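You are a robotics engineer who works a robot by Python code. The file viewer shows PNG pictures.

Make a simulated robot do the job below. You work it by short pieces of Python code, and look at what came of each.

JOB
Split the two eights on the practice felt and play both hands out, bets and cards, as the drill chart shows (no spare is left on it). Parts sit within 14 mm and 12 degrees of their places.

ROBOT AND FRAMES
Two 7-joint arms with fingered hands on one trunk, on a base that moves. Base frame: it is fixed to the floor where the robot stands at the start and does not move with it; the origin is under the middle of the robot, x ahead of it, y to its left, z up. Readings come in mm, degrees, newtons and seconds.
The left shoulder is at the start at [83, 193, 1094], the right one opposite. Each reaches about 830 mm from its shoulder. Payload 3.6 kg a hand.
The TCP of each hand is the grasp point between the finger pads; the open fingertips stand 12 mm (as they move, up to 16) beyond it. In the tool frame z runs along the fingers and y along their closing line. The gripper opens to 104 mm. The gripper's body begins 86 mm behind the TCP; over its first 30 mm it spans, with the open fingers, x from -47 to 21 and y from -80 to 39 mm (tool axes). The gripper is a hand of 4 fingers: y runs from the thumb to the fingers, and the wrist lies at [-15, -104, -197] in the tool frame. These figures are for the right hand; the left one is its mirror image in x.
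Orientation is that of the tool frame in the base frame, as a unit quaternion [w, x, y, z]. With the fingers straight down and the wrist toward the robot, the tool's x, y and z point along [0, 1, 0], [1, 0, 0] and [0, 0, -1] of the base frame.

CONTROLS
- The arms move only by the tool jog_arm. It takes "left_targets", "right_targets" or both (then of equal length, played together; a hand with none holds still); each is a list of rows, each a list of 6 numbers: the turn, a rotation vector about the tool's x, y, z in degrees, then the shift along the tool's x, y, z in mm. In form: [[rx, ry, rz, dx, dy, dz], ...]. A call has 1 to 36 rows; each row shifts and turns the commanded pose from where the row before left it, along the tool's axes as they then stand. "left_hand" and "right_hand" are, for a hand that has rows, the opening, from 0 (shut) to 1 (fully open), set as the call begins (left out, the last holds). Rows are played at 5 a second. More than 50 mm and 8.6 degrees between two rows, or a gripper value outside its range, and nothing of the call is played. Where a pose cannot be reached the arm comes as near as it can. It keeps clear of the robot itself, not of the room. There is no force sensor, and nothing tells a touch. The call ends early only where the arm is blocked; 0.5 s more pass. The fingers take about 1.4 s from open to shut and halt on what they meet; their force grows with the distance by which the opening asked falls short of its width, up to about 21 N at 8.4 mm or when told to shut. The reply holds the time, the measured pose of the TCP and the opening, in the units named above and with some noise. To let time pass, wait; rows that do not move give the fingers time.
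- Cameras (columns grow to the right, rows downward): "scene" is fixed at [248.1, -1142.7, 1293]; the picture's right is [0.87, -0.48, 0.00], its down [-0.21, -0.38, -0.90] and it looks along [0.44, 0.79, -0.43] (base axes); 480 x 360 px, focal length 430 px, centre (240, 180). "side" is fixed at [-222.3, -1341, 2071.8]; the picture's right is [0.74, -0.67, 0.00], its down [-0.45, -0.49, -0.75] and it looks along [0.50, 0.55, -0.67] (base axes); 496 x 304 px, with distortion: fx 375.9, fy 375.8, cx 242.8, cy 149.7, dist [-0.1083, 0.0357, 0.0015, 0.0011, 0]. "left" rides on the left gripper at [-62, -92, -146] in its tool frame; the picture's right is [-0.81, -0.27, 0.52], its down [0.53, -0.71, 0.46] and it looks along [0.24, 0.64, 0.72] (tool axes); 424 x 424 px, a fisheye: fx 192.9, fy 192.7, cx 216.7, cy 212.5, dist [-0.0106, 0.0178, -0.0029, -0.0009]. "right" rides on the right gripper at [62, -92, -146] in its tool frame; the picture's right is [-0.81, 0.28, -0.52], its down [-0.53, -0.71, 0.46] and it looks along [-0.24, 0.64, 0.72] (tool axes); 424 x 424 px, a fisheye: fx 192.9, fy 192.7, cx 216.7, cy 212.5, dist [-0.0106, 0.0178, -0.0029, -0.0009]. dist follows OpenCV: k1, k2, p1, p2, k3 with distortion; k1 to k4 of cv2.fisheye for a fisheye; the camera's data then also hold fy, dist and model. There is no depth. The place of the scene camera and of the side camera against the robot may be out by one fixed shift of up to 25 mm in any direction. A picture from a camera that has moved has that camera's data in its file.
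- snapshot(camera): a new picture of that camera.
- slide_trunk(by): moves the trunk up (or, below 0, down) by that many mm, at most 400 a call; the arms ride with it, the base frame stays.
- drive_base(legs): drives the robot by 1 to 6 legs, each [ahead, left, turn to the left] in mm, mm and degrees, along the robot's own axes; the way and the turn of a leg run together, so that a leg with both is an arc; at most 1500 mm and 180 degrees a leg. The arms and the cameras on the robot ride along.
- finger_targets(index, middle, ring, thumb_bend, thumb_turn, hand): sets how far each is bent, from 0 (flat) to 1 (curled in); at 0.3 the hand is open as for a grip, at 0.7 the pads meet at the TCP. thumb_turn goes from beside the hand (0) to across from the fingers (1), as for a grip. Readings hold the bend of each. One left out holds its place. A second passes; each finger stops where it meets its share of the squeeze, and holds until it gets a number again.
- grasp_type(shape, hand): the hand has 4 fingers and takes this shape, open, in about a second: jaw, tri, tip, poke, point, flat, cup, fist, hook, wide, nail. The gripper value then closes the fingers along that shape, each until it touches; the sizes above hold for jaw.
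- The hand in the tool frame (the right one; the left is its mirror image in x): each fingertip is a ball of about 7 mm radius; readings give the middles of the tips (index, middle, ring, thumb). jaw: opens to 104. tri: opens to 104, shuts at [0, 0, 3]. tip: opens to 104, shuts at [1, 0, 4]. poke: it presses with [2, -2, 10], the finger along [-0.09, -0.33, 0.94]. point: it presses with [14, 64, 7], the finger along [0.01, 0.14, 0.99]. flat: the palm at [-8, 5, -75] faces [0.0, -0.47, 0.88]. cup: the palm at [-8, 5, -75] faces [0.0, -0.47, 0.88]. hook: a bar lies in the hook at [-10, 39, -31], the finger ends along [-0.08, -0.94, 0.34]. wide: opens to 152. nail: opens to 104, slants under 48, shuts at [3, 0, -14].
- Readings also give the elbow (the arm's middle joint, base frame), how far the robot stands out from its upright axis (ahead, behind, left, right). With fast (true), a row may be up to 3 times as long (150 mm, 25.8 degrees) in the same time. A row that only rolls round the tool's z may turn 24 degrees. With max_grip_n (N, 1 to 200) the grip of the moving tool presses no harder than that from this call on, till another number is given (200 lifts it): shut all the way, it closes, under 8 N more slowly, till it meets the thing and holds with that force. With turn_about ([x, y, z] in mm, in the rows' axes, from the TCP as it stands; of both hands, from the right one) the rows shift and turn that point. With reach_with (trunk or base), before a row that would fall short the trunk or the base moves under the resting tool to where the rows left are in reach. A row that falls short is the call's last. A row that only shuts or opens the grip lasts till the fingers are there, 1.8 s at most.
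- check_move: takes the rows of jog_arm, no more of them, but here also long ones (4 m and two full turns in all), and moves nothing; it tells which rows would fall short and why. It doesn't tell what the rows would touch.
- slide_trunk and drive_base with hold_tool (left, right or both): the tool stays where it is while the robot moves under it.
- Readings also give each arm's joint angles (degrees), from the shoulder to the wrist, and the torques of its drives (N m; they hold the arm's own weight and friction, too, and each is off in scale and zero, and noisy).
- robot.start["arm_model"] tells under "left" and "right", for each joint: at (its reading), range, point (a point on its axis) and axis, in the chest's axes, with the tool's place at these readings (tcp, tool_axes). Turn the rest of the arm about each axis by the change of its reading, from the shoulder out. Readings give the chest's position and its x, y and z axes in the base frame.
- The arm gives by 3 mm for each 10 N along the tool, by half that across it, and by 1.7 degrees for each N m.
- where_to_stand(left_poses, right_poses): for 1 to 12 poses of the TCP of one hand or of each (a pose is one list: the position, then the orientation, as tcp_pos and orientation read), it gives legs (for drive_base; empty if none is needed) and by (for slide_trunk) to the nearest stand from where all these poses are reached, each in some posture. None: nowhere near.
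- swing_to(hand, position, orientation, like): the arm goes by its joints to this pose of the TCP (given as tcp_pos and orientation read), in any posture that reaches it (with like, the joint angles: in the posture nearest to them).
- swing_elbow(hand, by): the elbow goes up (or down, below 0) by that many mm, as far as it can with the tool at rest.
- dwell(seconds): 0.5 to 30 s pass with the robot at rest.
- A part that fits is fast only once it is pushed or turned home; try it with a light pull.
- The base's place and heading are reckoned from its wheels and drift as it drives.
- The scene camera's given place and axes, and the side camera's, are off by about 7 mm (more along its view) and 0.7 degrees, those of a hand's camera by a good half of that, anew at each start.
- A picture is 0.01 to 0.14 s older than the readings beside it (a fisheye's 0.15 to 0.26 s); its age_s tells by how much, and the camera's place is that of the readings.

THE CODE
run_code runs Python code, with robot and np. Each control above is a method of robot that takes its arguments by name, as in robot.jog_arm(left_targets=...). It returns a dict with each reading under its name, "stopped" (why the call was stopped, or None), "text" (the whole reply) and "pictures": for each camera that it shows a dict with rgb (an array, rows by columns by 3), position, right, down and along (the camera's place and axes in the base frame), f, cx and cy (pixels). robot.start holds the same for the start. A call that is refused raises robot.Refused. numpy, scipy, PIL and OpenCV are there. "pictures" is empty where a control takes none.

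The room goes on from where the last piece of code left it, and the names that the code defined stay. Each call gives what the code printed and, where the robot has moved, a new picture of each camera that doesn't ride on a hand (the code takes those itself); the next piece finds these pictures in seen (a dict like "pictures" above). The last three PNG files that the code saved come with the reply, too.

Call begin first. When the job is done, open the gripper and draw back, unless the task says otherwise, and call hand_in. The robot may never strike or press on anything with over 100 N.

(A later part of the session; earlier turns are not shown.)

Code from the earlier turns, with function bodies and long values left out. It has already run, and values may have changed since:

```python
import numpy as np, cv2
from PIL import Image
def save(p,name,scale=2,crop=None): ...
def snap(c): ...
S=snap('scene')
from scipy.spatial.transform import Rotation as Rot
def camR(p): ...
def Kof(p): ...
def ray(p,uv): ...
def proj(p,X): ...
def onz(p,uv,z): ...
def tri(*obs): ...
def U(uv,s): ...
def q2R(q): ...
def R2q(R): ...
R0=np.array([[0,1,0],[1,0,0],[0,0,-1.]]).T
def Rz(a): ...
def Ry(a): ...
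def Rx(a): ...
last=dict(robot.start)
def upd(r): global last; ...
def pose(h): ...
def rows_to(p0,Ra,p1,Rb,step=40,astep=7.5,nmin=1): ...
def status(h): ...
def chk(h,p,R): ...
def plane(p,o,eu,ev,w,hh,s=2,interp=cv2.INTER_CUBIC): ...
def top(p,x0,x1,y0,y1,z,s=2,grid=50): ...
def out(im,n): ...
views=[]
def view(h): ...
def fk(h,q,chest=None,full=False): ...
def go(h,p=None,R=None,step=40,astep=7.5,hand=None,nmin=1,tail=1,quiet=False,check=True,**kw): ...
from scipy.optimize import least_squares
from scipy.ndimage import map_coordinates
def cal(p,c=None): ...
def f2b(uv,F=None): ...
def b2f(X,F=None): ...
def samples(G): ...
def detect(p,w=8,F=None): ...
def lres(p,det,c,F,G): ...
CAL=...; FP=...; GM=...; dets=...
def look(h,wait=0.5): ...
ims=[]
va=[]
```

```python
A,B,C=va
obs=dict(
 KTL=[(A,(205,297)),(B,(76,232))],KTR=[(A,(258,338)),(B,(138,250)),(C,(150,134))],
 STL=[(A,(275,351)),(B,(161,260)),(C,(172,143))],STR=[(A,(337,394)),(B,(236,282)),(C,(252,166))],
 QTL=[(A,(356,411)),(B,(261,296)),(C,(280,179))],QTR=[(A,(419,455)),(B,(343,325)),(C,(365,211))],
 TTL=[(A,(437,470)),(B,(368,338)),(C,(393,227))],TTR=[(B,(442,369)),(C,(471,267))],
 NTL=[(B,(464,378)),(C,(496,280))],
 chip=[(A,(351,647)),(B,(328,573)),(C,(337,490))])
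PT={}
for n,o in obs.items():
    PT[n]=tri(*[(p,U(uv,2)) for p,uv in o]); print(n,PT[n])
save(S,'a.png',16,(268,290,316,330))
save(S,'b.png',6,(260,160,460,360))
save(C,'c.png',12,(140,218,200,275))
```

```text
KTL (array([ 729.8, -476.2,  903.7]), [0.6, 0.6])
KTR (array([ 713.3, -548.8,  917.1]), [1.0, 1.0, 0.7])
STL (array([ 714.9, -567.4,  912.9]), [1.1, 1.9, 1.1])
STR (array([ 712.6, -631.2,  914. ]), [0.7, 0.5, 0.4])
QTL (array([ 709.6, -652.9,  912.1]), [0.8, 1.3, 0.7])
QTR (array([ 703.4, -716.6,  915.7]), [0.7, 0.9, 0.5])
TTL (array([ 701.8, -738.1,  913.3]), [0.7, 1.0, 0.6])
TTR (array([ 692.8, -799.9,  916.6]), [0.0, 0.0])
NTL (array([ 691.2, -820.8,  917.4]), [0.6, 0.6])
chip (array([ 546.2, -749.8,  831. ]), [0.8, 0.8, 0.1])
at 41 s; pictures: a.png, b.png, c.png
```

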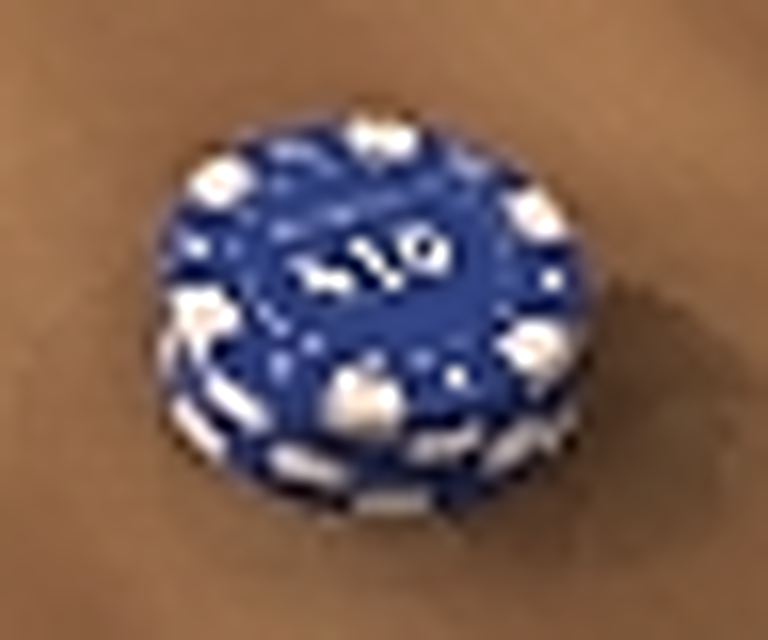

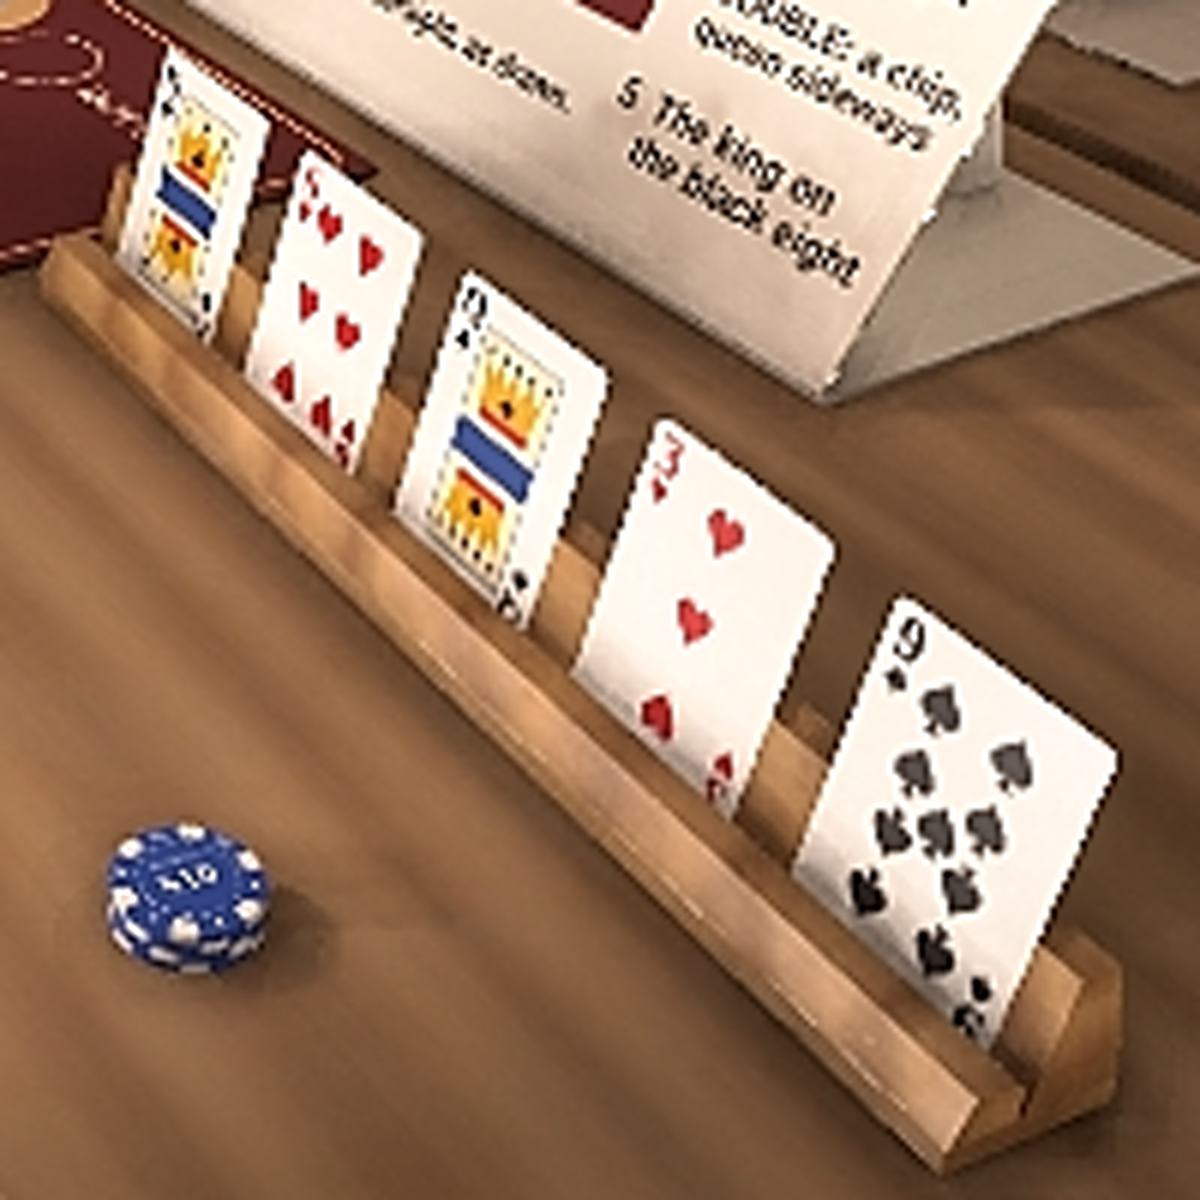

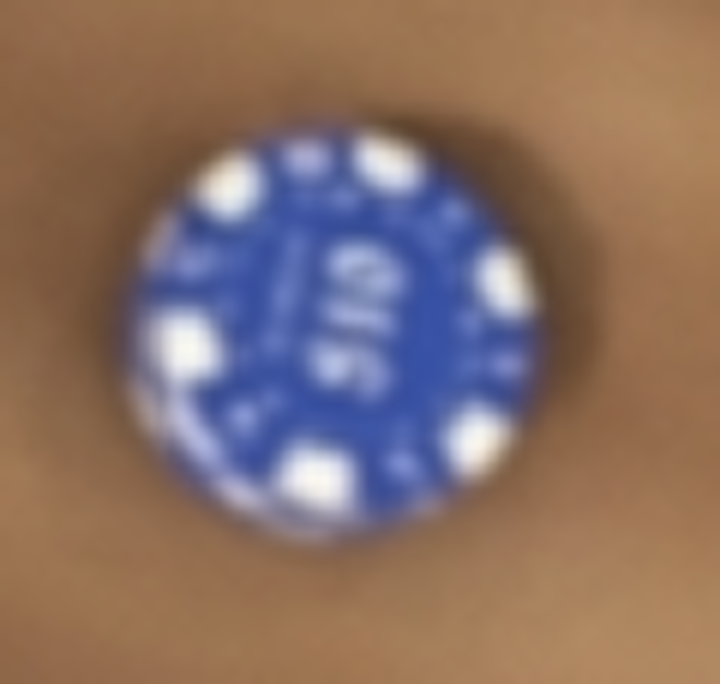

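```python
go('right',[500,-800,960],Rz(-20)@R0)
def grip(h,o,n=1,**kw):
    r=upd(robot.jog_arm(**{h+'_targets':[[0.]*6]*n,h+'_hand':float(o)},**kw)); return r
def tips(h):
    p,Rm=pose(h); return p+np.array(last[h+'_fingertips'])@Rm.T
ims=[];TT={}
for sh in ['tip','nail','tri']:
    upd(robot.grasp_type(shape=sh,hand='right'))
    for o in [1,0.75,0.68,0.6,0.48,0.38,0.25]:
        grip('right',o); upd(robot.dwell(seconds=0.5))
        TT[sh,o]=np.array(last['right_fingertips'])
        print(sh,o,last['right_opening'],last['right_fingertips'],last['right_bend'],last['right_tcp_pos'])
        if o in(0.6,0.38):
            ims.append(cv2.resize(snap('scene')['rgb'][90:290,160:360],None,fx=2.12,fy=2.12,interpolation=cv2.INTER_CUBIC)); ims.append(snap('right')['rgb'])
out(np.vstack([np.hstack(ims[i:i+4]) for i in range(0,len(ims),4)]),'m.png')
```

```text
right at [ 498.1 -800.6  961.9] err [-1.9 -0.6  1.9] [-0.17  0.44  0.21] open 103.8 q [-3.6, 63.4, 79.8, 87.5, 71.1, -90.4, -13.4] elb [218.6, -614.9, 1000.6]
tip 1 103.8 [[1.4, 58.0, 1.7], [-8.5, -3.0, -47.0], [-25.2, -7.0, -56.6], [0.5, -60.1, 1.5]] [0.3, 0.93, 0.95, 0.3, 0.97] [498.1, -800.6, 961.7]
tip 0.75 76.0 [[0.8, 45.6, 3.8], [-8.0, -4.4, -46.2], [-25.5, -7.1, -55.2], [-0.2, -47.3, 2.9]] [0.4, 0.93, 0.95, 0.41, 0.99] [498.1, -800.6, 961.7]
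tip 0.68 74.7 [[0.9, 42.4, 3.8], [-9.3, -4.4, -47.1], [-25.5, -7.1, -55.2], [0.6, -43.8, 2.8]] [0.42, 0.93, 0.95, 0.41, 1.0] [498.1, -800.6, 961.7]
tip 0.6 66.1 [[-0.1, 38.2, 4.1], [-9.3, -4.4, -47.1], [-25.5, -7.1, -55.2], [-0.1, -39.0, 2.8]] [0.45, 0.93, 0.95, 0.45, 1.0] [498.1, -800.6, 961.7]
tip 0.48 48.2 [[0.5, 32.0, 3.5], [-9.3, -4.4, -47.1], [-25.5, -7.1, -55.2], [0.2, -33.4, 3.0]] [0.5, 0.93, 0.95, 0.51, 1.0] [498.1, -800.6, 961.7]
tip 0.38 38.8 [[0.8, 26.7, 4.2], [-8.5, -4.5, -47.0], [-24.2, -7.3, -55.7], [0.8, -27.7, 2.9]] [0.54, 0.93, 0.95, 0.55, 1.0] [498.1, -800.6, 961.7]
tip 0.25 26.0 [[-0.4, 19.4, 3.8], [-8.5, -4.5, -47.0], [-24.2, -7.3, -55.7], [-0.2, -20.1, 2.5]] [0.6, 0.93, 0.95, 0.6, 1.0] [498.1, -800.6, 961.7]
nail 1 99.0 [[-0.5, 58.7, 3.0], [-8.5, -4.5, -47.0], [-24.2, -7.3, -55.7], [-0.1, -59.0, 1.8]] [0.3, 0.93, 0.95, 0.33, 0.97] [498.1, -800.6, 961.7]
nail 0.75 74.7 [[0.6, 46.0, 3.8], [-8.5, -4.5, -47.0], [-25.6, -7.8, -54.7], [-0.3, -46.7, 3.0]] [0.4, 0.93, 0.95, 0.41, 0.99] [498.1, -800.6, 961.7]
nail 0.68 71.2 [[-0.3, 42.1, 3.0], [-8.5, -4.5, -47.0], [-25.6, -7.8, -54.7], [0.5, -44.1, 3.6]] [0.43, 0.93, 0.95, 0.44, 1.0] [498.1, -800.6, 961.7]
nail 0.6 63.7 [[-0.2, 29.3, -2.4], [-8.7, -3.9, -50.2], [-25.5, -7.1, -58.8], [-0.9, -29.2, -2.6]] [0.57, 0.96, 0.97, 0.5, 1.0] [498.1, -800.6, 961.8]
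nail 0.48 50.0 [[1.1, 32.2, -12.3], [-9.5, -4.3, -46.9], [-25.1, -6.9, -55.1], [0.4, -32.6, -12.9]] [0.58, 0.93, 0.95, 0.38, 1.0] [498.1, -800.6, 961.7]
nail 0.38 40.2 [[2.1, 27.5, -13.7], [-9.5, -4.3, -46.9], [-25.1, -6.9, -55.1], [1.3, -27.9, -15.0]] [0.65, 0.93, 0.95, 0.43, 1.0] [498.1, -800.6, 961.7]
nail 0.25 26.3 [[2.1, 20.1, -14.3], [-9.5, -4.3, -46.9], [-25.1, -6.9, -55.1], [1.5, -21.2, -14.5]] [0.71, 0.93, 0.95, 0.5, 1.0] [498.1, -800.6, 961.7]
tri 1 102.9 [[9.1, 57.2, 2.1], [-9.1, 59.0, 4.2], [-25.1, -6.9, -55.1], [-0.4, -59.2, 1.8]] [0.3, 0.3, 0.95, 0.33, 0.97] [498.1, -800.6, 961.7]
tri 0.75 77.0 [[8.3, 46.3, 4.2], [-8.6, 45.8, 3.3], [-25.1, -6.9, -55.1], [-0.3, -46.5, 3.2]] [0.4, 0.4, 0.95, 0.41, 0.98] [498.1, -800.6, 961.7]
tri 0.68 70.8 [[9.0, 41.8, 3.9], [-8.6, 41.6, 4.1], [-25.1, -6.9, -55.1], [-0.2, -43.7, 3.1]] [0.43, 0.43, 0.95, 0.43, 0.99] [498.1, -800.6, 961.7]
tri 0.6 62.7 [[9.1, 38.3, 4.2], [-8.3, 37.6, 4.4], [-25.0, -7.3, -54.6], [0.6, -39.7, 3.5]] [0.46, 0.46, 0.95, 0.46, 0.99] [498.1, -800.6, 961.7]
tri 0.48 49.0 [[9.4, 31.9, 4.0], [-9.1, 32.2, 3.5], [-25.0, -7.3, -54.6], [0.0, -33.3, 2.7]] [0.51, 0.51, 0.95, 0.51, 1.0] [498.1, -800.6, 961.7]
tri 0.38 39.3 [[9.2, 26.2, 5.3], [-9.1, 27.0, 3.8], [-25.5, -7.1, -54.4], [0.8, -27.3, 3.0]] [0.54, 0.54, 0.95, 0.55, 1.0] [498.1, -800.6, 961.7]
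tri 0.25 23.6 [[9.1, 21.1, 5.4], [-9.4, 20.1, 3.9], [-25.5, -7.1, -54.4], [-0.2, -21.1, 3.6]] [0.59, 0.6, 0.95, 0.61, 1.0] [498.1, -800.6, 961.7]
at 75 s; pictures: scene, side, m.png
```

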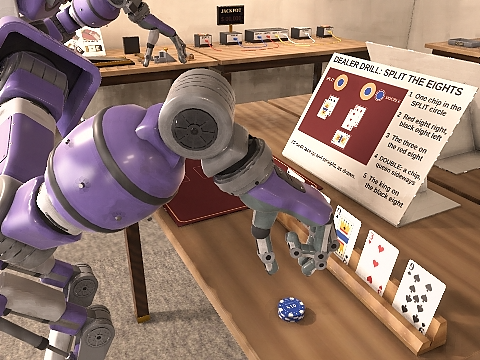

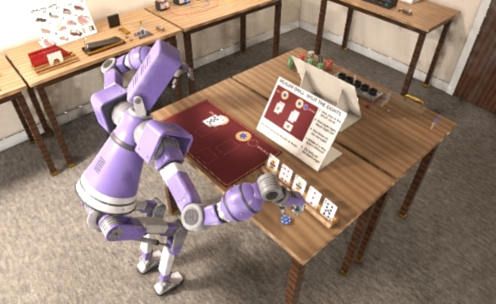

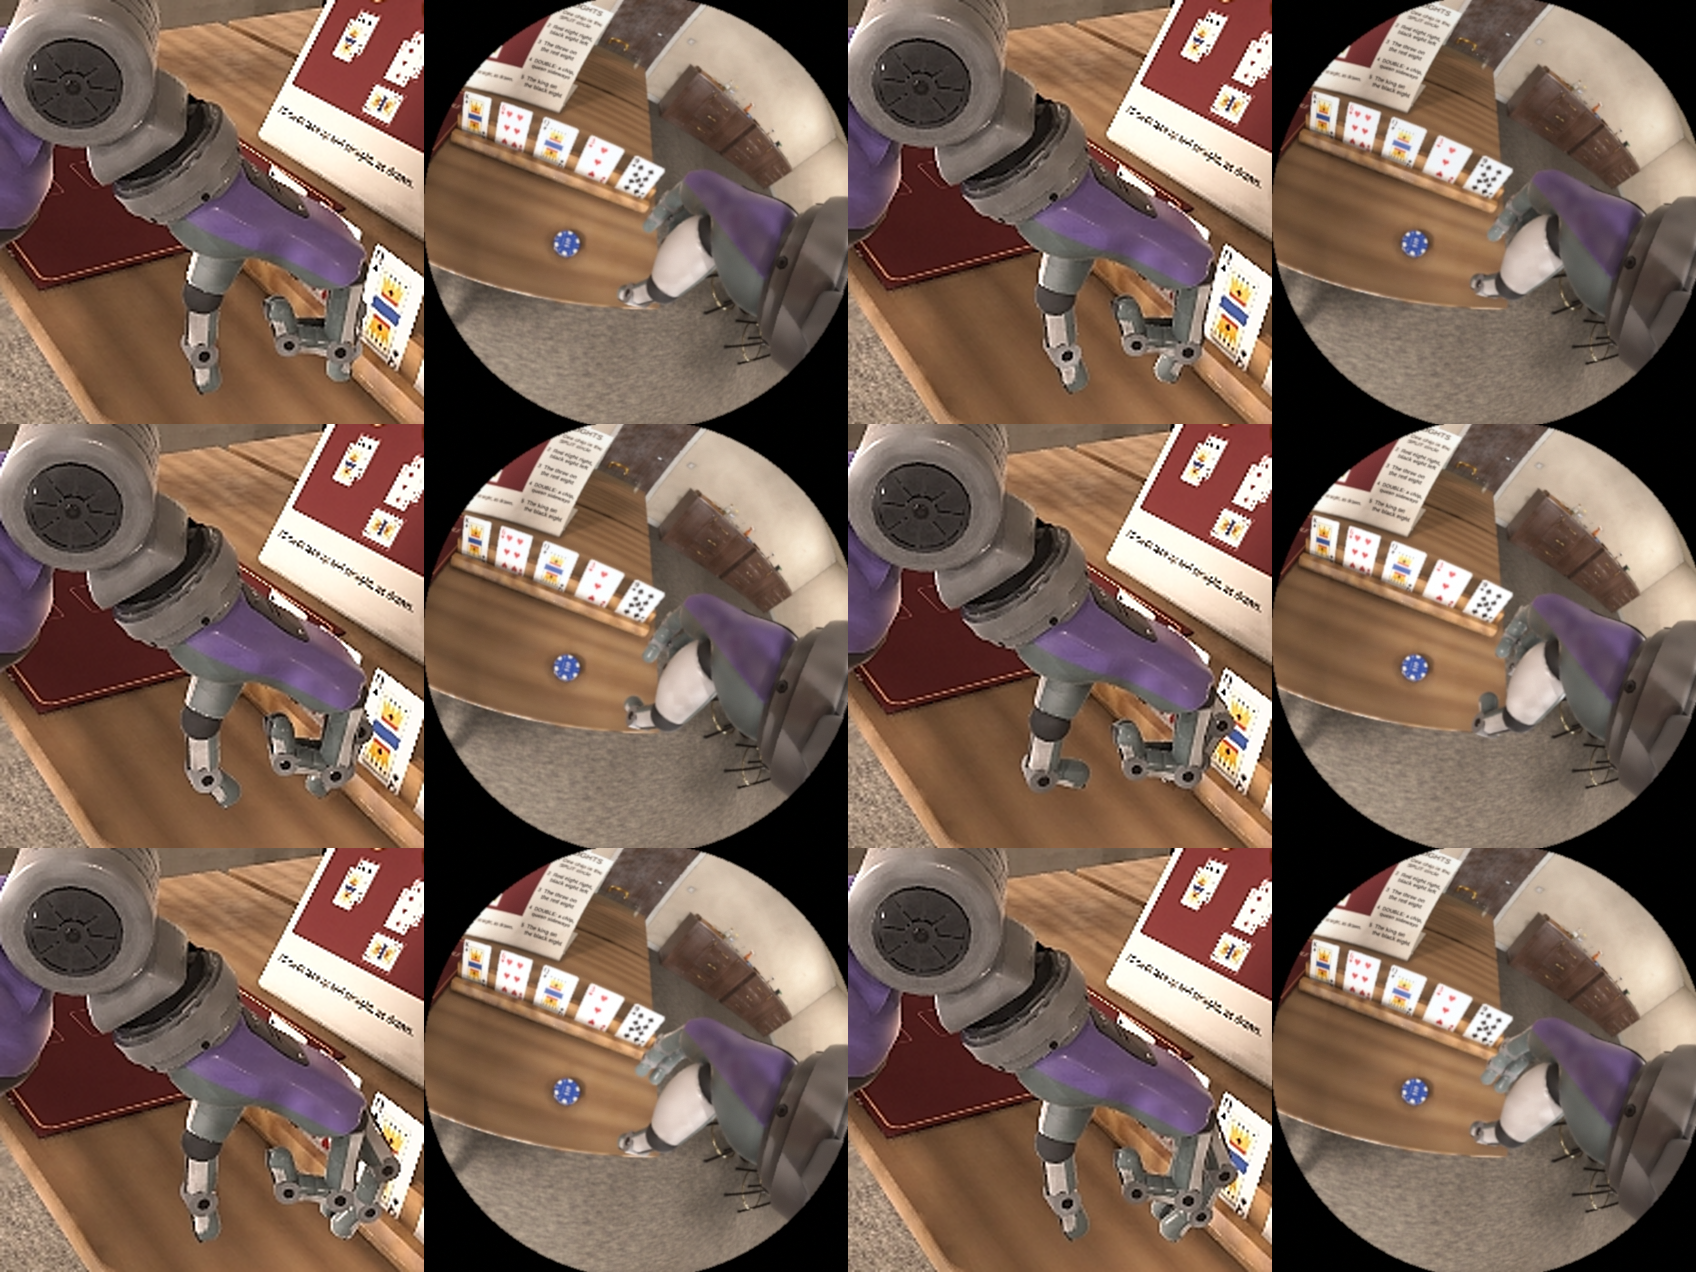

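```python
upd(robot.grasp_type(shape='tri',hand='left')); grip('left',0.3)
Rl=Rz(-10)@Ry(-1.0)@R0   # fingers are ~1 mm longer than the thumb
go('left',[690,70,900],Rl); go('left',[690,70,848],Rl,step=20); go('left',[690,70,843],Rl)
print(tips('left').round(1))
def rel(h,d,n=1,tail=0,rot=None,**kw):
    p,Rm=pose(h); rv=np.zeros(3) if rot is None else Rm.T@np.array(rot,float)
    rows=rows_to(p,Rm,p+np.array(d,float),Rm@Rot.from_rotvec(rv,degrees=True).as_matrix(),nmin=n)+[[0.]*6]*tail
    return upd(robot.jog_arm(**{h+'_targets':rows},**kw))
def jac(h):
    P,Rr,pts,ax=fk(h,last[h+'_joint angles'],full=True)
    return np.array([np.r_[np.cross(ax[i],(P-pts[i])/1000),ax[i]] for i in range(7)]).T
def rep(h): print(last[h+'_tcp_pos'],'tipz',tips(h)[[0,1,3],2].round(1),'tq',last[h+'_joint torques'],'bend',last[h+'_bend'],last[h+'_opening'])
rep('left')
for i in range(8):
    rel('left',[0,0,-1]); rep('left')
print(jac('left')[2].round(3))
```

```text
left at [691.3  73.2 902.1] err [1.3 3.2 2.1] [0.02 0.1  0.02] open 31.0 q [113.0, 68.9, -77.6, 130.0, -121.1, 71.1, -125.3] elb [421.7, 341.3, 1074.7]
left at [688.9  69.9 848.4] err [-1.1 -0.1  0.4] [-0.07  0.03  0.02] open 31.0 q [105.8, 68.2, -80.8, 129.8, -130.8, 66.4, -121.6] elb [423.3, 340.0, 1056.0]
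left at [690.8  70.3 842.2] err [ 0.8  0.3 -0.8] [ 0.   -0.06  0.02] open 31.0 q [105.1, 68.2, -81.1, 129.3, -131.7, 65.6, -121.5] elb [421.9, 341.5, 1054.4]
[[712.5  57.7 838.8]
 [714.3  74.5 838.3]
 [687.   95.2 898. ]
 [668.1  74.2 839.1]]
[690.8, 70.3, 842.2] tipz [838.8 838.3 839.1] tq [7.78, 3.04, 5.08, 1.47, -0.52, -0.46, -0.02] bend [0.58, 0.58, 0.95, 0.58, 1.0] 31.0
[690.7, 69.7, 841.9] tipz [838.5 838.  838.8] tq [7.66, 2.78, 4.72, 1.53, -0.65, -0.45, 0.07] bend [0.58, 0.58, 0.95, 0.58, 1.0] 31.0
[690.1, 70.0, 840.4] tipz [837.  836.5 837.3] tq [7.67, 3.87, 4.8, 2.1, -0.62, -0.44, 0.09] bend [0.58, 0.58, 0.95, 0.58, 1.0] 31.0
[690.3, 69.9, 838.2] tipz [834.8 834.3 835.1] tq [7.45, 2.9, 5.06, 1.06, -0.65, -0.49, 0.04] bend [0.58, 0.58, 0.95, 0.58, 1.0] 31.0
[690.1, 70.0, 837.6] tipz [834.2 833.7 834.5] tq [7.81, 2.89, 4.85, 1.51, -0.62, -0.48, 0.07] bend [0.58, 0.58, 0.95, 0.58, 1.0] 31.0
[689.0, 69.0, 835.9] tipz [832.5 832.  832.8] tq [7.71, 3.06, 4.99, 1.96, -0.62, -0.31, 0.09] bend [0.58, 0.58, 0.95, 0.58, 1.0] 31.0
[689.3, 69.4, 835.7] tipz [832.3 831.8 832.6] tq [7.91, 3.79, 4.44, 1.35, -0.45, -0.13, -0.07] bend [0.58, 0.58, 0.95, 0.58, 1.0] 31.0
[689.2, 69.5, 835.6] tipz [832.2 831.6 832.5] tq [6.77, 2.95, 4.09, 0.73, -0.32, -0.03, -0.1] bend [0.58, 0.58, 0.95, 0.58, 1.0] 31.5
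[689.2, 69.3, 835.5] tipz [832.1 831.5 832.5] tq [5.71, 2.88, 3.59, 0.6, -0.43, -0.1, -0.01] bend [0.58, 0.58, 0.95, 0.57, 1.0] 31.4
[ 0.406  0.003  0.374  0.066 -0.074 -0.066  0.009]
at 85 s; pictures: scene, side
```

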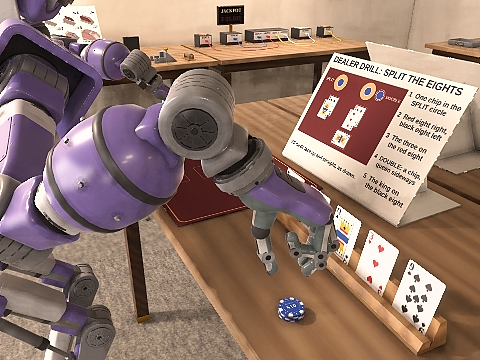

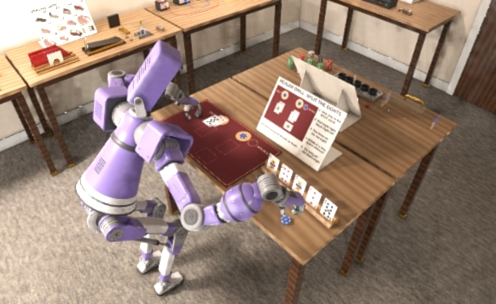

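```python
rel('left',[0,0,10],n=2)
go('left',[690,40,900],Rl)
v=look('left')
ZF=824.8
out(top(v,600,850,-200,100,ZF+0.5,4),'t.png')
def fitcard(v,c,th,z=None,w=6,show=None,skip=None,size=(88.,63.)):
    # c centre (x,y), th: direction of the long axis in deg; uses white-against-dark edges only
    z=ZF+.4 if z is None else z
    x=np.array([c[0],c[1],th,size[0]/2,size[1]/2],float); im=v['rgb'].astype(float)
    for ww in (w,3):
        pts=[];a=np.radians(x[2]);e1=np.array([np.cos(a),np.sin(a)]);e2=np.array([-e1[1],e1[0]])
        for k,(n,t,hn,ht) in enumerate([(e1,e2,x[3],x[4]),(-e1,e2,x[3],x[4]),(e2,e1,x[4],x[3]),(-e2,e1,x[4],x[3])]):
            for tt in np.arange(-ht+6,ht-5.9,3):
                s=np.arange(-ww-3,ww+3.01,.25); P=x[:2]+n*hn+t*tt+s[:,None]*n
                m=proj(v,np.c_[P,np.full(len(P),z)])
                col=np.stack([map_coordinates(im[...,ch],[m[:,1],m[:,0]],order=3) for ch in range(3)],-1)
                g=col[:,2]; d=g[:-8]-g[8:]; j=np.argmax(d)+4
                if j<12 or j>len(s)-13: continue
                ci,co=col[j-11],col[j+12]
                if not(ci.min()>150 and co[0]>1.45*co[2] and d.max()>30): continue
                lv=(g[j-11]+g[j+12])/2; jj=j-11+np.argmax(g[j-11:j+13]<lv); f=(g[jj-1]-lv)/(g[jj-1]-g[jj]+1e-9)
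                pts.append((k,P[jj-1]+(P[jj]-P[jj-1])*f))
        K=np.array([p[0] for p in pts]);Q=np.array([p[1] for p in pts])
        def rs(y):
            a=np.radians(y[2]);e1=np.array([np.cos(a),np.sin(a)]);e2=np.array([-e1[1],e1[0]])
            N=np.array([e1,-e1,e2,-e2])[K];H=np.array([y[3],y[3],y[4],y[4]])[K]
            return np.r_[((Q-y[:2])*N).sum(1)-H,(y[3]-size[0]/2-.3)*.7,(y[4]-size[1]/2-.3)*.7]
        so=least_squares(rs,x,loss='cauchy',f_scale=.4);x=so.x
    print('card',x[:3].round(1),'size',(2*x[3:]).round(1),'n',np.bincount(K,minlength=4),'med res',np.median(abs(so.fun)).round(2))
    return x[:3]
B8=fitcard(v,(750,-30),0); R8=fitcard(v,(772,-53),-4)
TL=f2b(GM[0:2])[0];TR=f2b(GM[2:4])[0];TQ=f2b(GM[4:6])[0];print(TL,TR,TQ)
```

```text
left at [691.6  41.8 899.1] err [ 1.6  1.8 -0.9] [ 0.   -0.06 -0.39] open 31.6 q [111.3, 63.2, -77.2, 130.5, -124.5, 74.5, -120.6] elb [448.9, 327.4, 1070.0]
card [752.8 -24.2   0. ] size [90.9 64.8] n [11 18 25  5] med res 0.14
card [772.6 -56.1  -4.6] size [89.6 71.5] n [17  6  5 11] med res 0.36
[673.81427241 -62.05495829 824.80708779] [ 670.60420305 -241.77160745  824.80708779] [ 552.94796307 -221.88529445  824.80708779]
at 87 s; pictures: scene, side, t.png
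```

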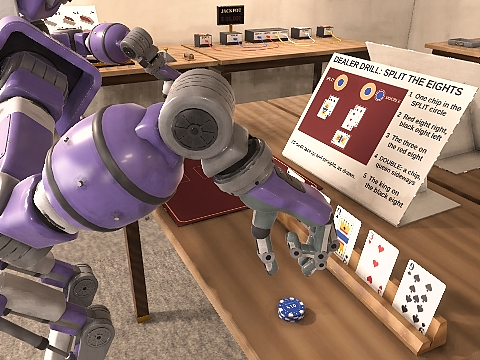

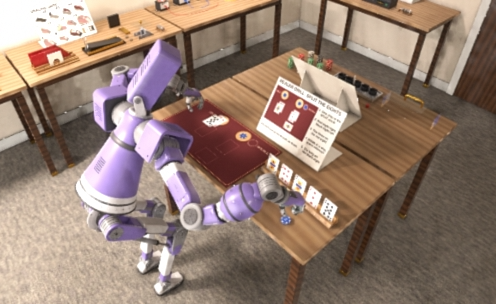

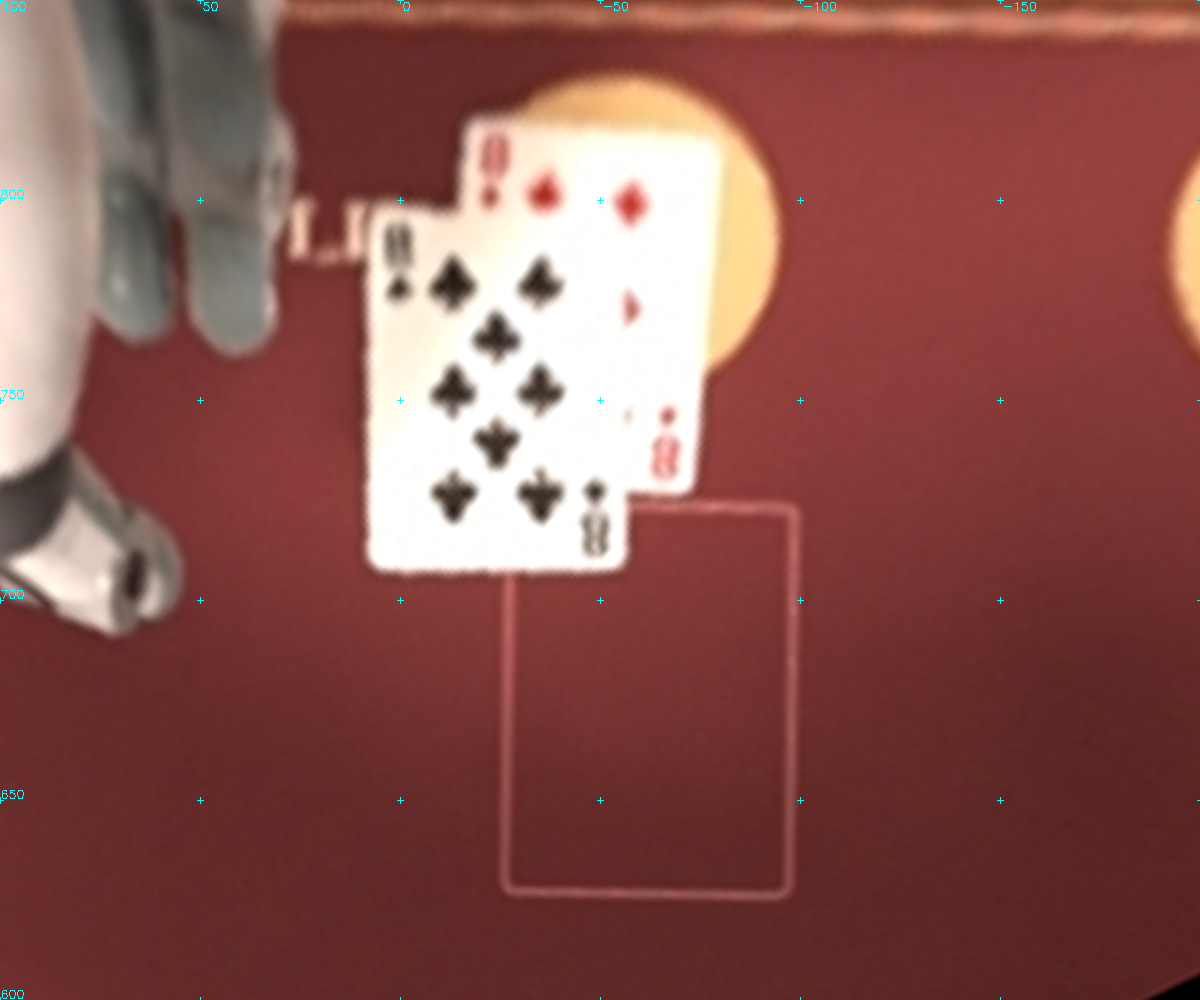

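```python
def descend(h,z0,z1,step=1.0,verbose=False):
    # from about z0 step down until the commanded height is z1; free-air readings are averaged
    zs=[last[h+'_tcp_pos'][2]];cum=0
    while True:
        est=np.mean(zs)-cum
        d=min(step,est-z1)
        if d<0.15: break
        rel(h,[0,0,-d]);cum+=d
        if est-d>z0: zs.append(last[h+'_tcp_pos'][2]+cum)
        if verbose: print(round(est-d,1),end=' ');rep(h)
    return np.mean(zs)-cum
def press(h,xy,R,zc,depth=1.5,verbose=True):
    go(h,[xy[0],xy[1],zc+25],R,quiet=True); go(h,[xy[0],xy[1],zc+8],R,step=10,quiet=True); go(h,[xy[0],xy[1],zc+6],R,quiet=True)
    z=descend(h,zc+1.2,zc-depth,1.5,verbose)
Rl=Rz(0)@Ry(-1.0)@R0
press('left',(742,-9),Rl,836.3)
v=look('left',0); save(v,'a.png',4,(140,140,340,340))
rel('left',[-10,25,0],n=4); rep('left')
v=look('left'); save(v,'b.png',4,(140,140,340,340))
```

```text
841.9 [741.7, -8.7, 842.5] tipz [839.  838.5 839.5] tq [10.47, 1.65, 5.21, 1.77, -0.81, -0.34, 0.06] bend [0.58, 0.58, 0.95, 0.57, 1.0] 31.6
840.7 [740.2, -8.0, 840.8] tipz [837.3 836.8 837.8] tq [10.06, 2.25, 5.11, 2.46, -0.79, -0.36, 0.07] bend [0.58, 0.58, 0.95, 0.57, 1.0] 31.6
839.2 [740.9, -7.2, 839.6] tipz [836.1 835.6 836.6] tq [10.23, 2.19, 5.12, 1.81, -0.73, -0.31, 0.01] bend [0.58, 0.58, 0.95, 0.57, 1.0] 31.6
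837.8 [741.6, -7.6, 838.1] tipz [834.6 834.1 835.1] tq [10.45, 1.39, 5.02, 1.99, -0.78, -0.28, 0.0] bend [0.58, 0.58, 0.95, 0.57, 1.0] 31.6
836.4 [741.1, -9.7, 836.8] tipz [833.4 832.8 833.8] tq [10.59, 1.33, 5.14, 1.86, -0.52, -0.2, 0.03] bend [0.58, 0.58, 0.95, 0.57, 1.0] 31.7
834.9 [741.1, -9.9, 836.9] tipz [833.5 832.9 833.9] tq [9.15, 1.42, 4.25, 1.52, -0.22, 0.02, -0.09] bend [0.58, 0.58, 0.95, 0.58, 1.0] 30.9
[732.2, 16.5, 836.5] tipz [833.1 832.5 833.2] tq [8.68, 3.29, 4.32, 1.86, -0.38, 0.08, -0.16] bend [0.58, 0.58, 0.95, 0.58, 1.0] 31.0
at 95 s; pictures: scene, side, a.png, b.png
```

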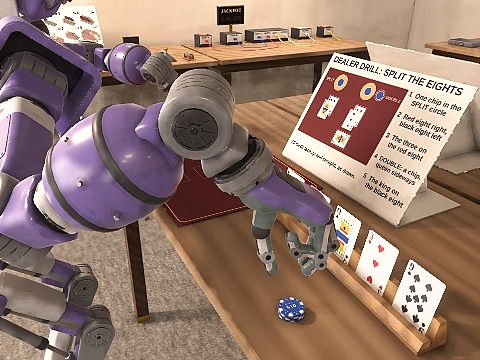

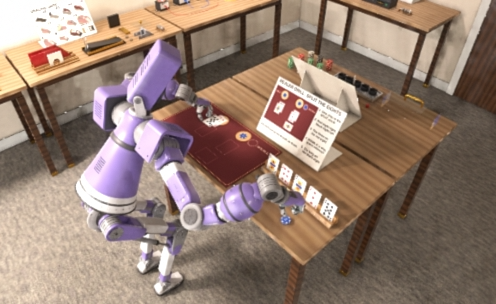

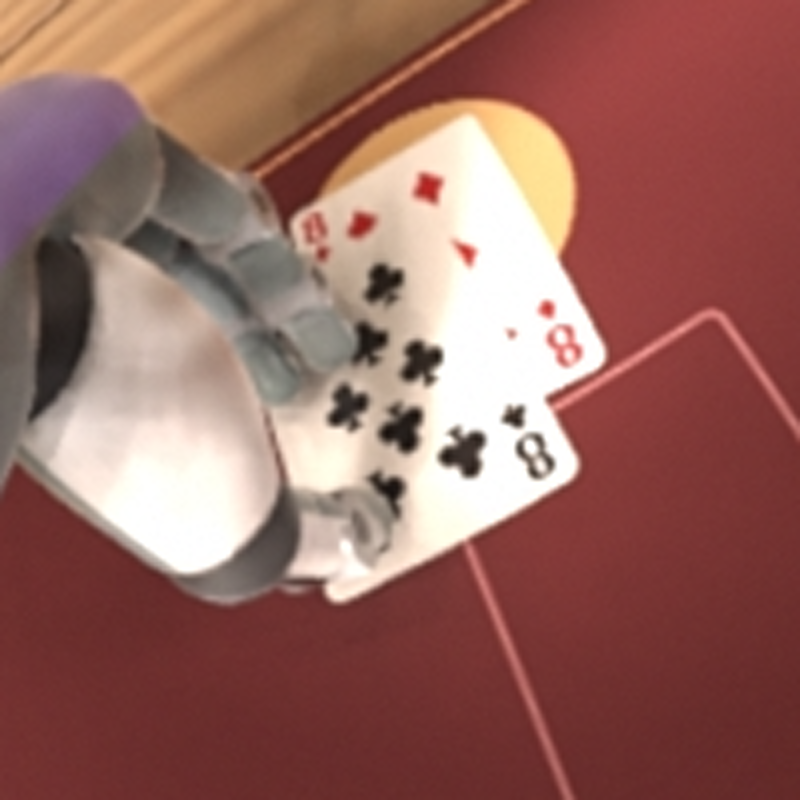

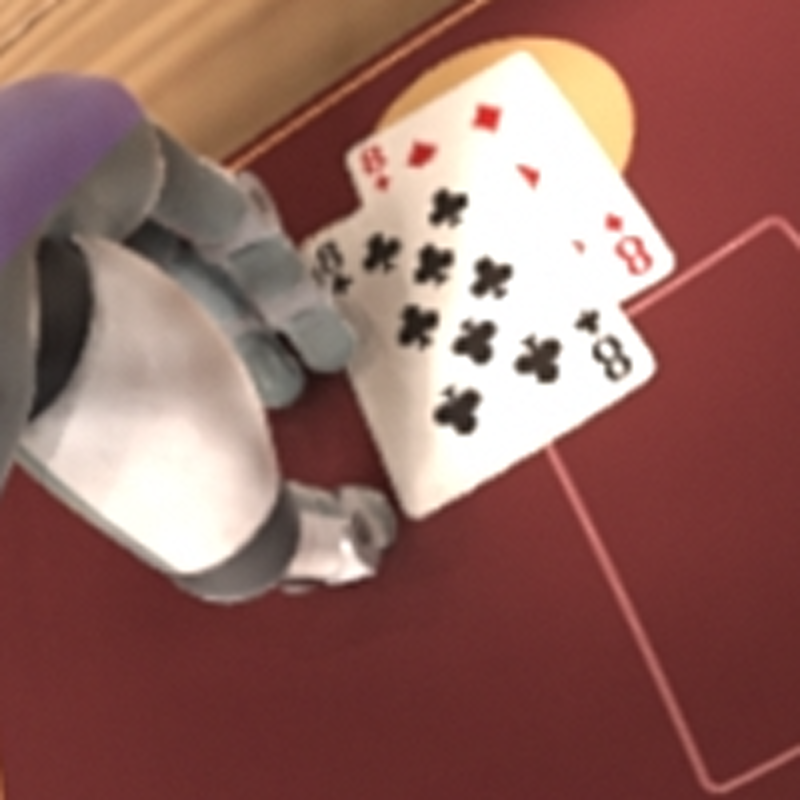

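```python
rel('left',[0,0,10],n=2)
go('left',[690,40,900],Rl)
v=look('left')
B8=fitcard(v,(752,-24),0)
out(top(v,600,850,-200,100,ZF+0.5,4),'t.png')
for sh in ['poke','point','flat','jaw']:
    upd(robot.grasp_type(shape=sh,hand='left')); upd(robot.dwell(seconds=0.7)); print(sh,last['left_fingertips'],last['left_bend'])
    save(snap('left'),f'sh_{sh}.png',1)
out(np.hstack([np.array(Image.open(f'sh_{s}.png')) for s in ['poke','point','flat','jaw']]),'m.png')
out(top(v,600,850,-200,100,ZF+0.5,4),'t.png')
```

```text
left at [690.   39.2 902.6] err [ 0.  -0.8  2.6] [-0.08  0.11 -0.32] open 31.7 q [110.6, 59.5, -75.9, 131.5, -127.9, 83.8, -109.2] elb [462.4, 314.7, 1064.4]
card [ 7.518e+02 -2.340e+01  3.000e-01] size [90.  64.4] n [10 18 25  6] med res 0.11
poke [[-1.1, 2.0, 2.6], [9.2, -3.4, -46.5], [25.4, -7.5, -54.8], [-6.0, -3.9, -40.9]] [0.71, 0.93, 0.95, 1.0, 1.0]
point [[-13.6, 63.4, -0.3], [9.5, -6.8, -56.7], [25.2, -8.9, -62.5], [-17.8, 31.3, -27.0]] [0.29, 1.0, 1.0, 0.98, 0.87]
flat [[-12.1, 95.6, -24.3], [11.2, 105.5, -20.3], [32.3, 96.7, -24.4], [-39.7, 56.3, -46.8]] [0.0, 0.0, 0.0, 0.7, 0.0]
jaw [[-5.9, 56.7, 3.6], [10.7, 59.0, 3.6], [28.7, 60.0, 0.2], [0.1, -60.4, 1.4]] [0.31, 0.3, 0.3, 0.29, 0.97]
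at 105 s; pictures: scene, side, sh_jaw.png, m.png, t.png
```

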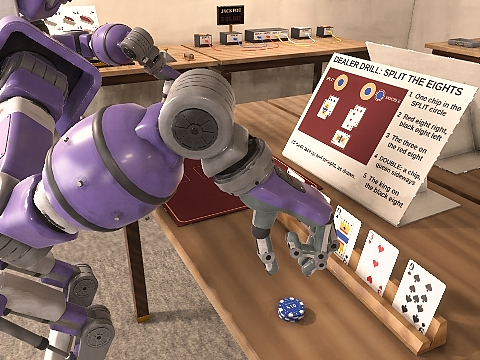

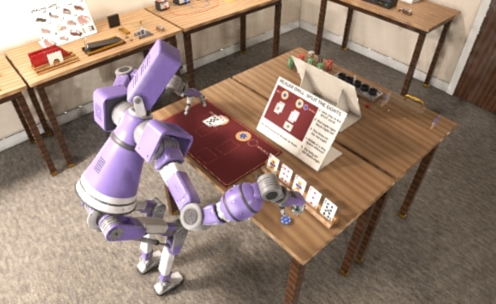

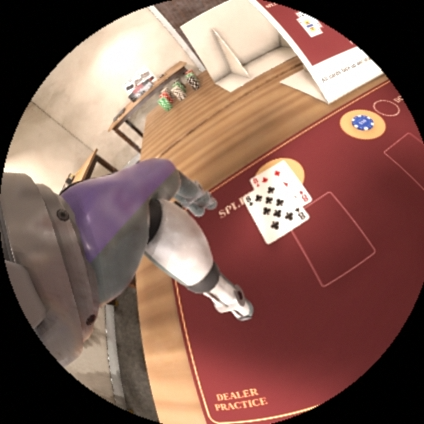

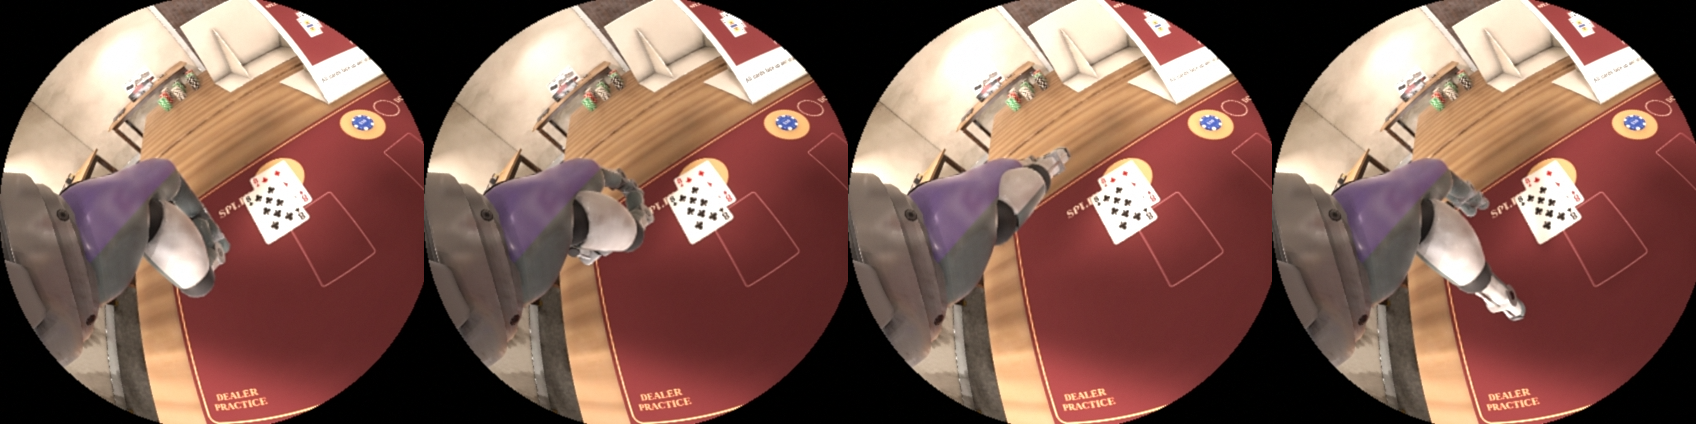

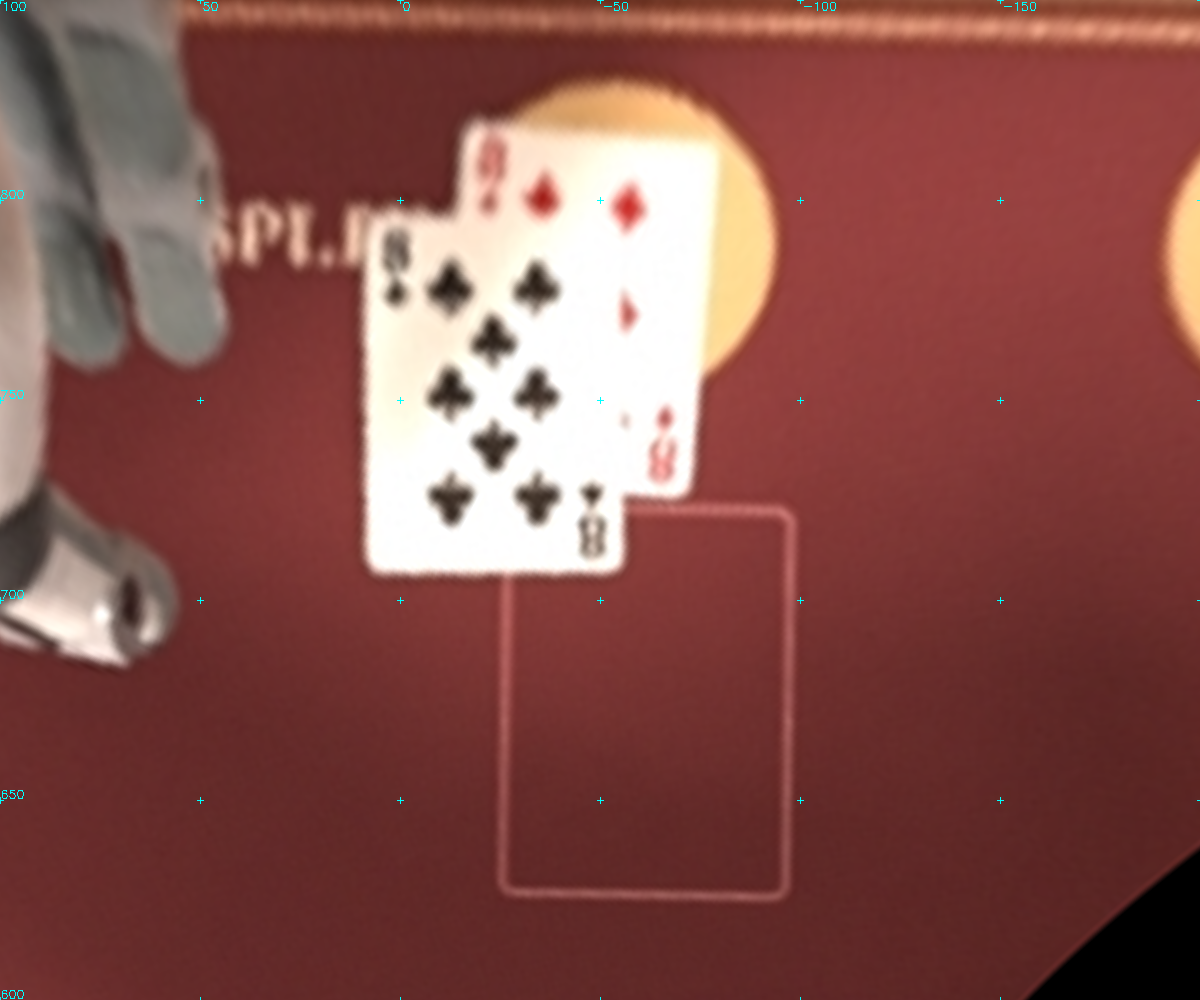

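```python
upd(robot.grasp_type(shape='flat',hand='left')); upd(robot.dwell(seconds=0.5))
for a,b in [(0.03,0),(0.06,0.03),(0.1,0.07),(0.15,0.13),(0.06,0.03)]:
    upd(robot.finger_targets(index=a,middle=b,ring=a,hand='left')); print(a,b,last['left_fingertips'],last['left_bend'])
save(snap('left'),'a.png',2)
```

```text
0.03 0 [[-11.5, 94.4, -20.6], [10.9, 105.9, -18.9], [32.1, 94.6, -20.5], [-42.6, 55.9, -46.8]] [0.01, 0.0, 0.02, 0.32, 0.0]
0.06 0.03 [[-9.9, 90.1, -18.2], [10.6, 102.9, -16.0], [30.7, 91.5, -18.3], [-42.6, 55.9, -46.8]] [0.06, 0.03, 0.06, 0.32, 0.0]
0.1 0.07 [[-9.9, 85.5, -13.2], [9.9, 96.3, -11.0], [31.1, 87.6, -14.4], [-42.6, 55.9, -46.8]] [0.09, 0.07, 0.1, 0.33, 0.03]
0.15 0.13 [[-8.5, 78.6, -8.7], [11.2, 86.5, -5.9], [29.5, 79.5, -9.0], [-42.6, 55.9, -46.8]] [0.16, 0.13, 0.15, 0.33, 0.05]
0.06 0.03 [[-11.2, 89.7, -16.1], [10.7, 100.2, -14.1], [31.3, 91.8, -17.1], [-42.6, 55.9, -46.8]] [0.06, 0.05, 0.06, 0.33, 0.05]
at 111 s; pictures: scene, side, a.png
```

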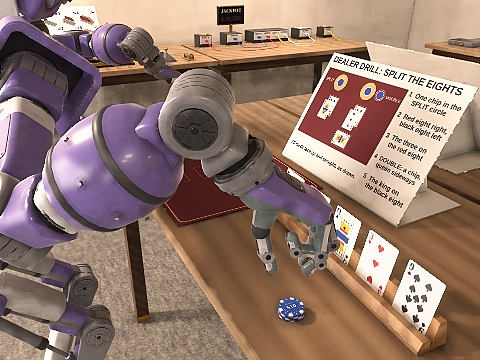

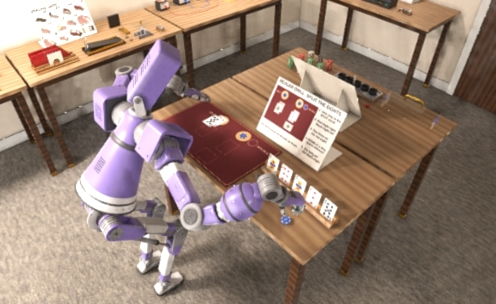

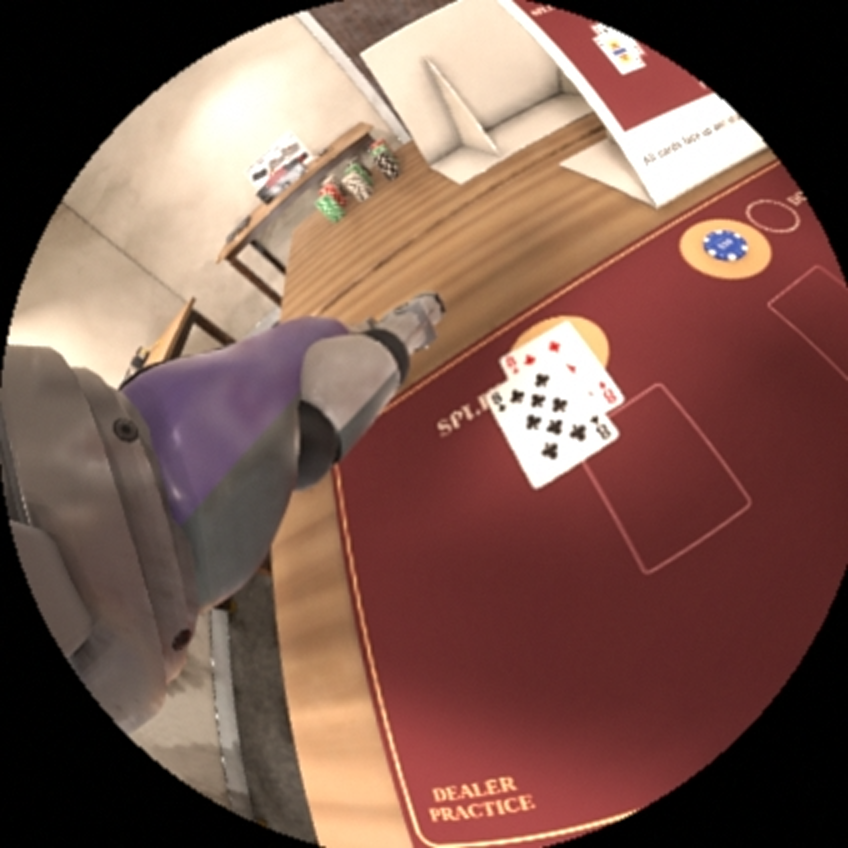

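```python
upd(robot.finger_targets(index=0.065,middle=0.01,ring=0.07,hand='left')); print(last['left_fingertips'])
r=upd(robot.slide_trunk(by=90)); print(last['chest position'],last['chest axes'],last['trunk travel left (down, up)']); status('left');status('right')
```

```text
[[-11.2, 89.7, -16.1], [11.6, 105.6, -17.7], [31.2, 90.0, -16.3], [-42.6, 55.9, -46.8]]
[250.1, -130.8, 1191.5] [[0.8912, -0.0018, -0.4536], [0.002, 1.0, 0.0001], [0.4536, -0.001, 0.8912]] [-415.0, 121.0]
left t 113.5 tcp [690.   37.8 987.8] z [ 0.023  0.    -1.   ] y [1.    0.003 0.023] open 39.5 q [94.6, 56.0, -63.9, 129.0, -130.9, 88.5, -114.0] elb [456.4, 305.7, 1117.0]
right t 113.5 tcp [ 498.3 -800.  1048.5] z [-0.01  -0.002 -1.   ] y [ 0.94  -0.341 -0.009] open 23.6 q [10.4, 62.8, 70.1, 86.4, 61.6, -97.7, -15.8] elb [242.2, -612.8, 1067.0]
at 113 s; pictures: scene, side
```

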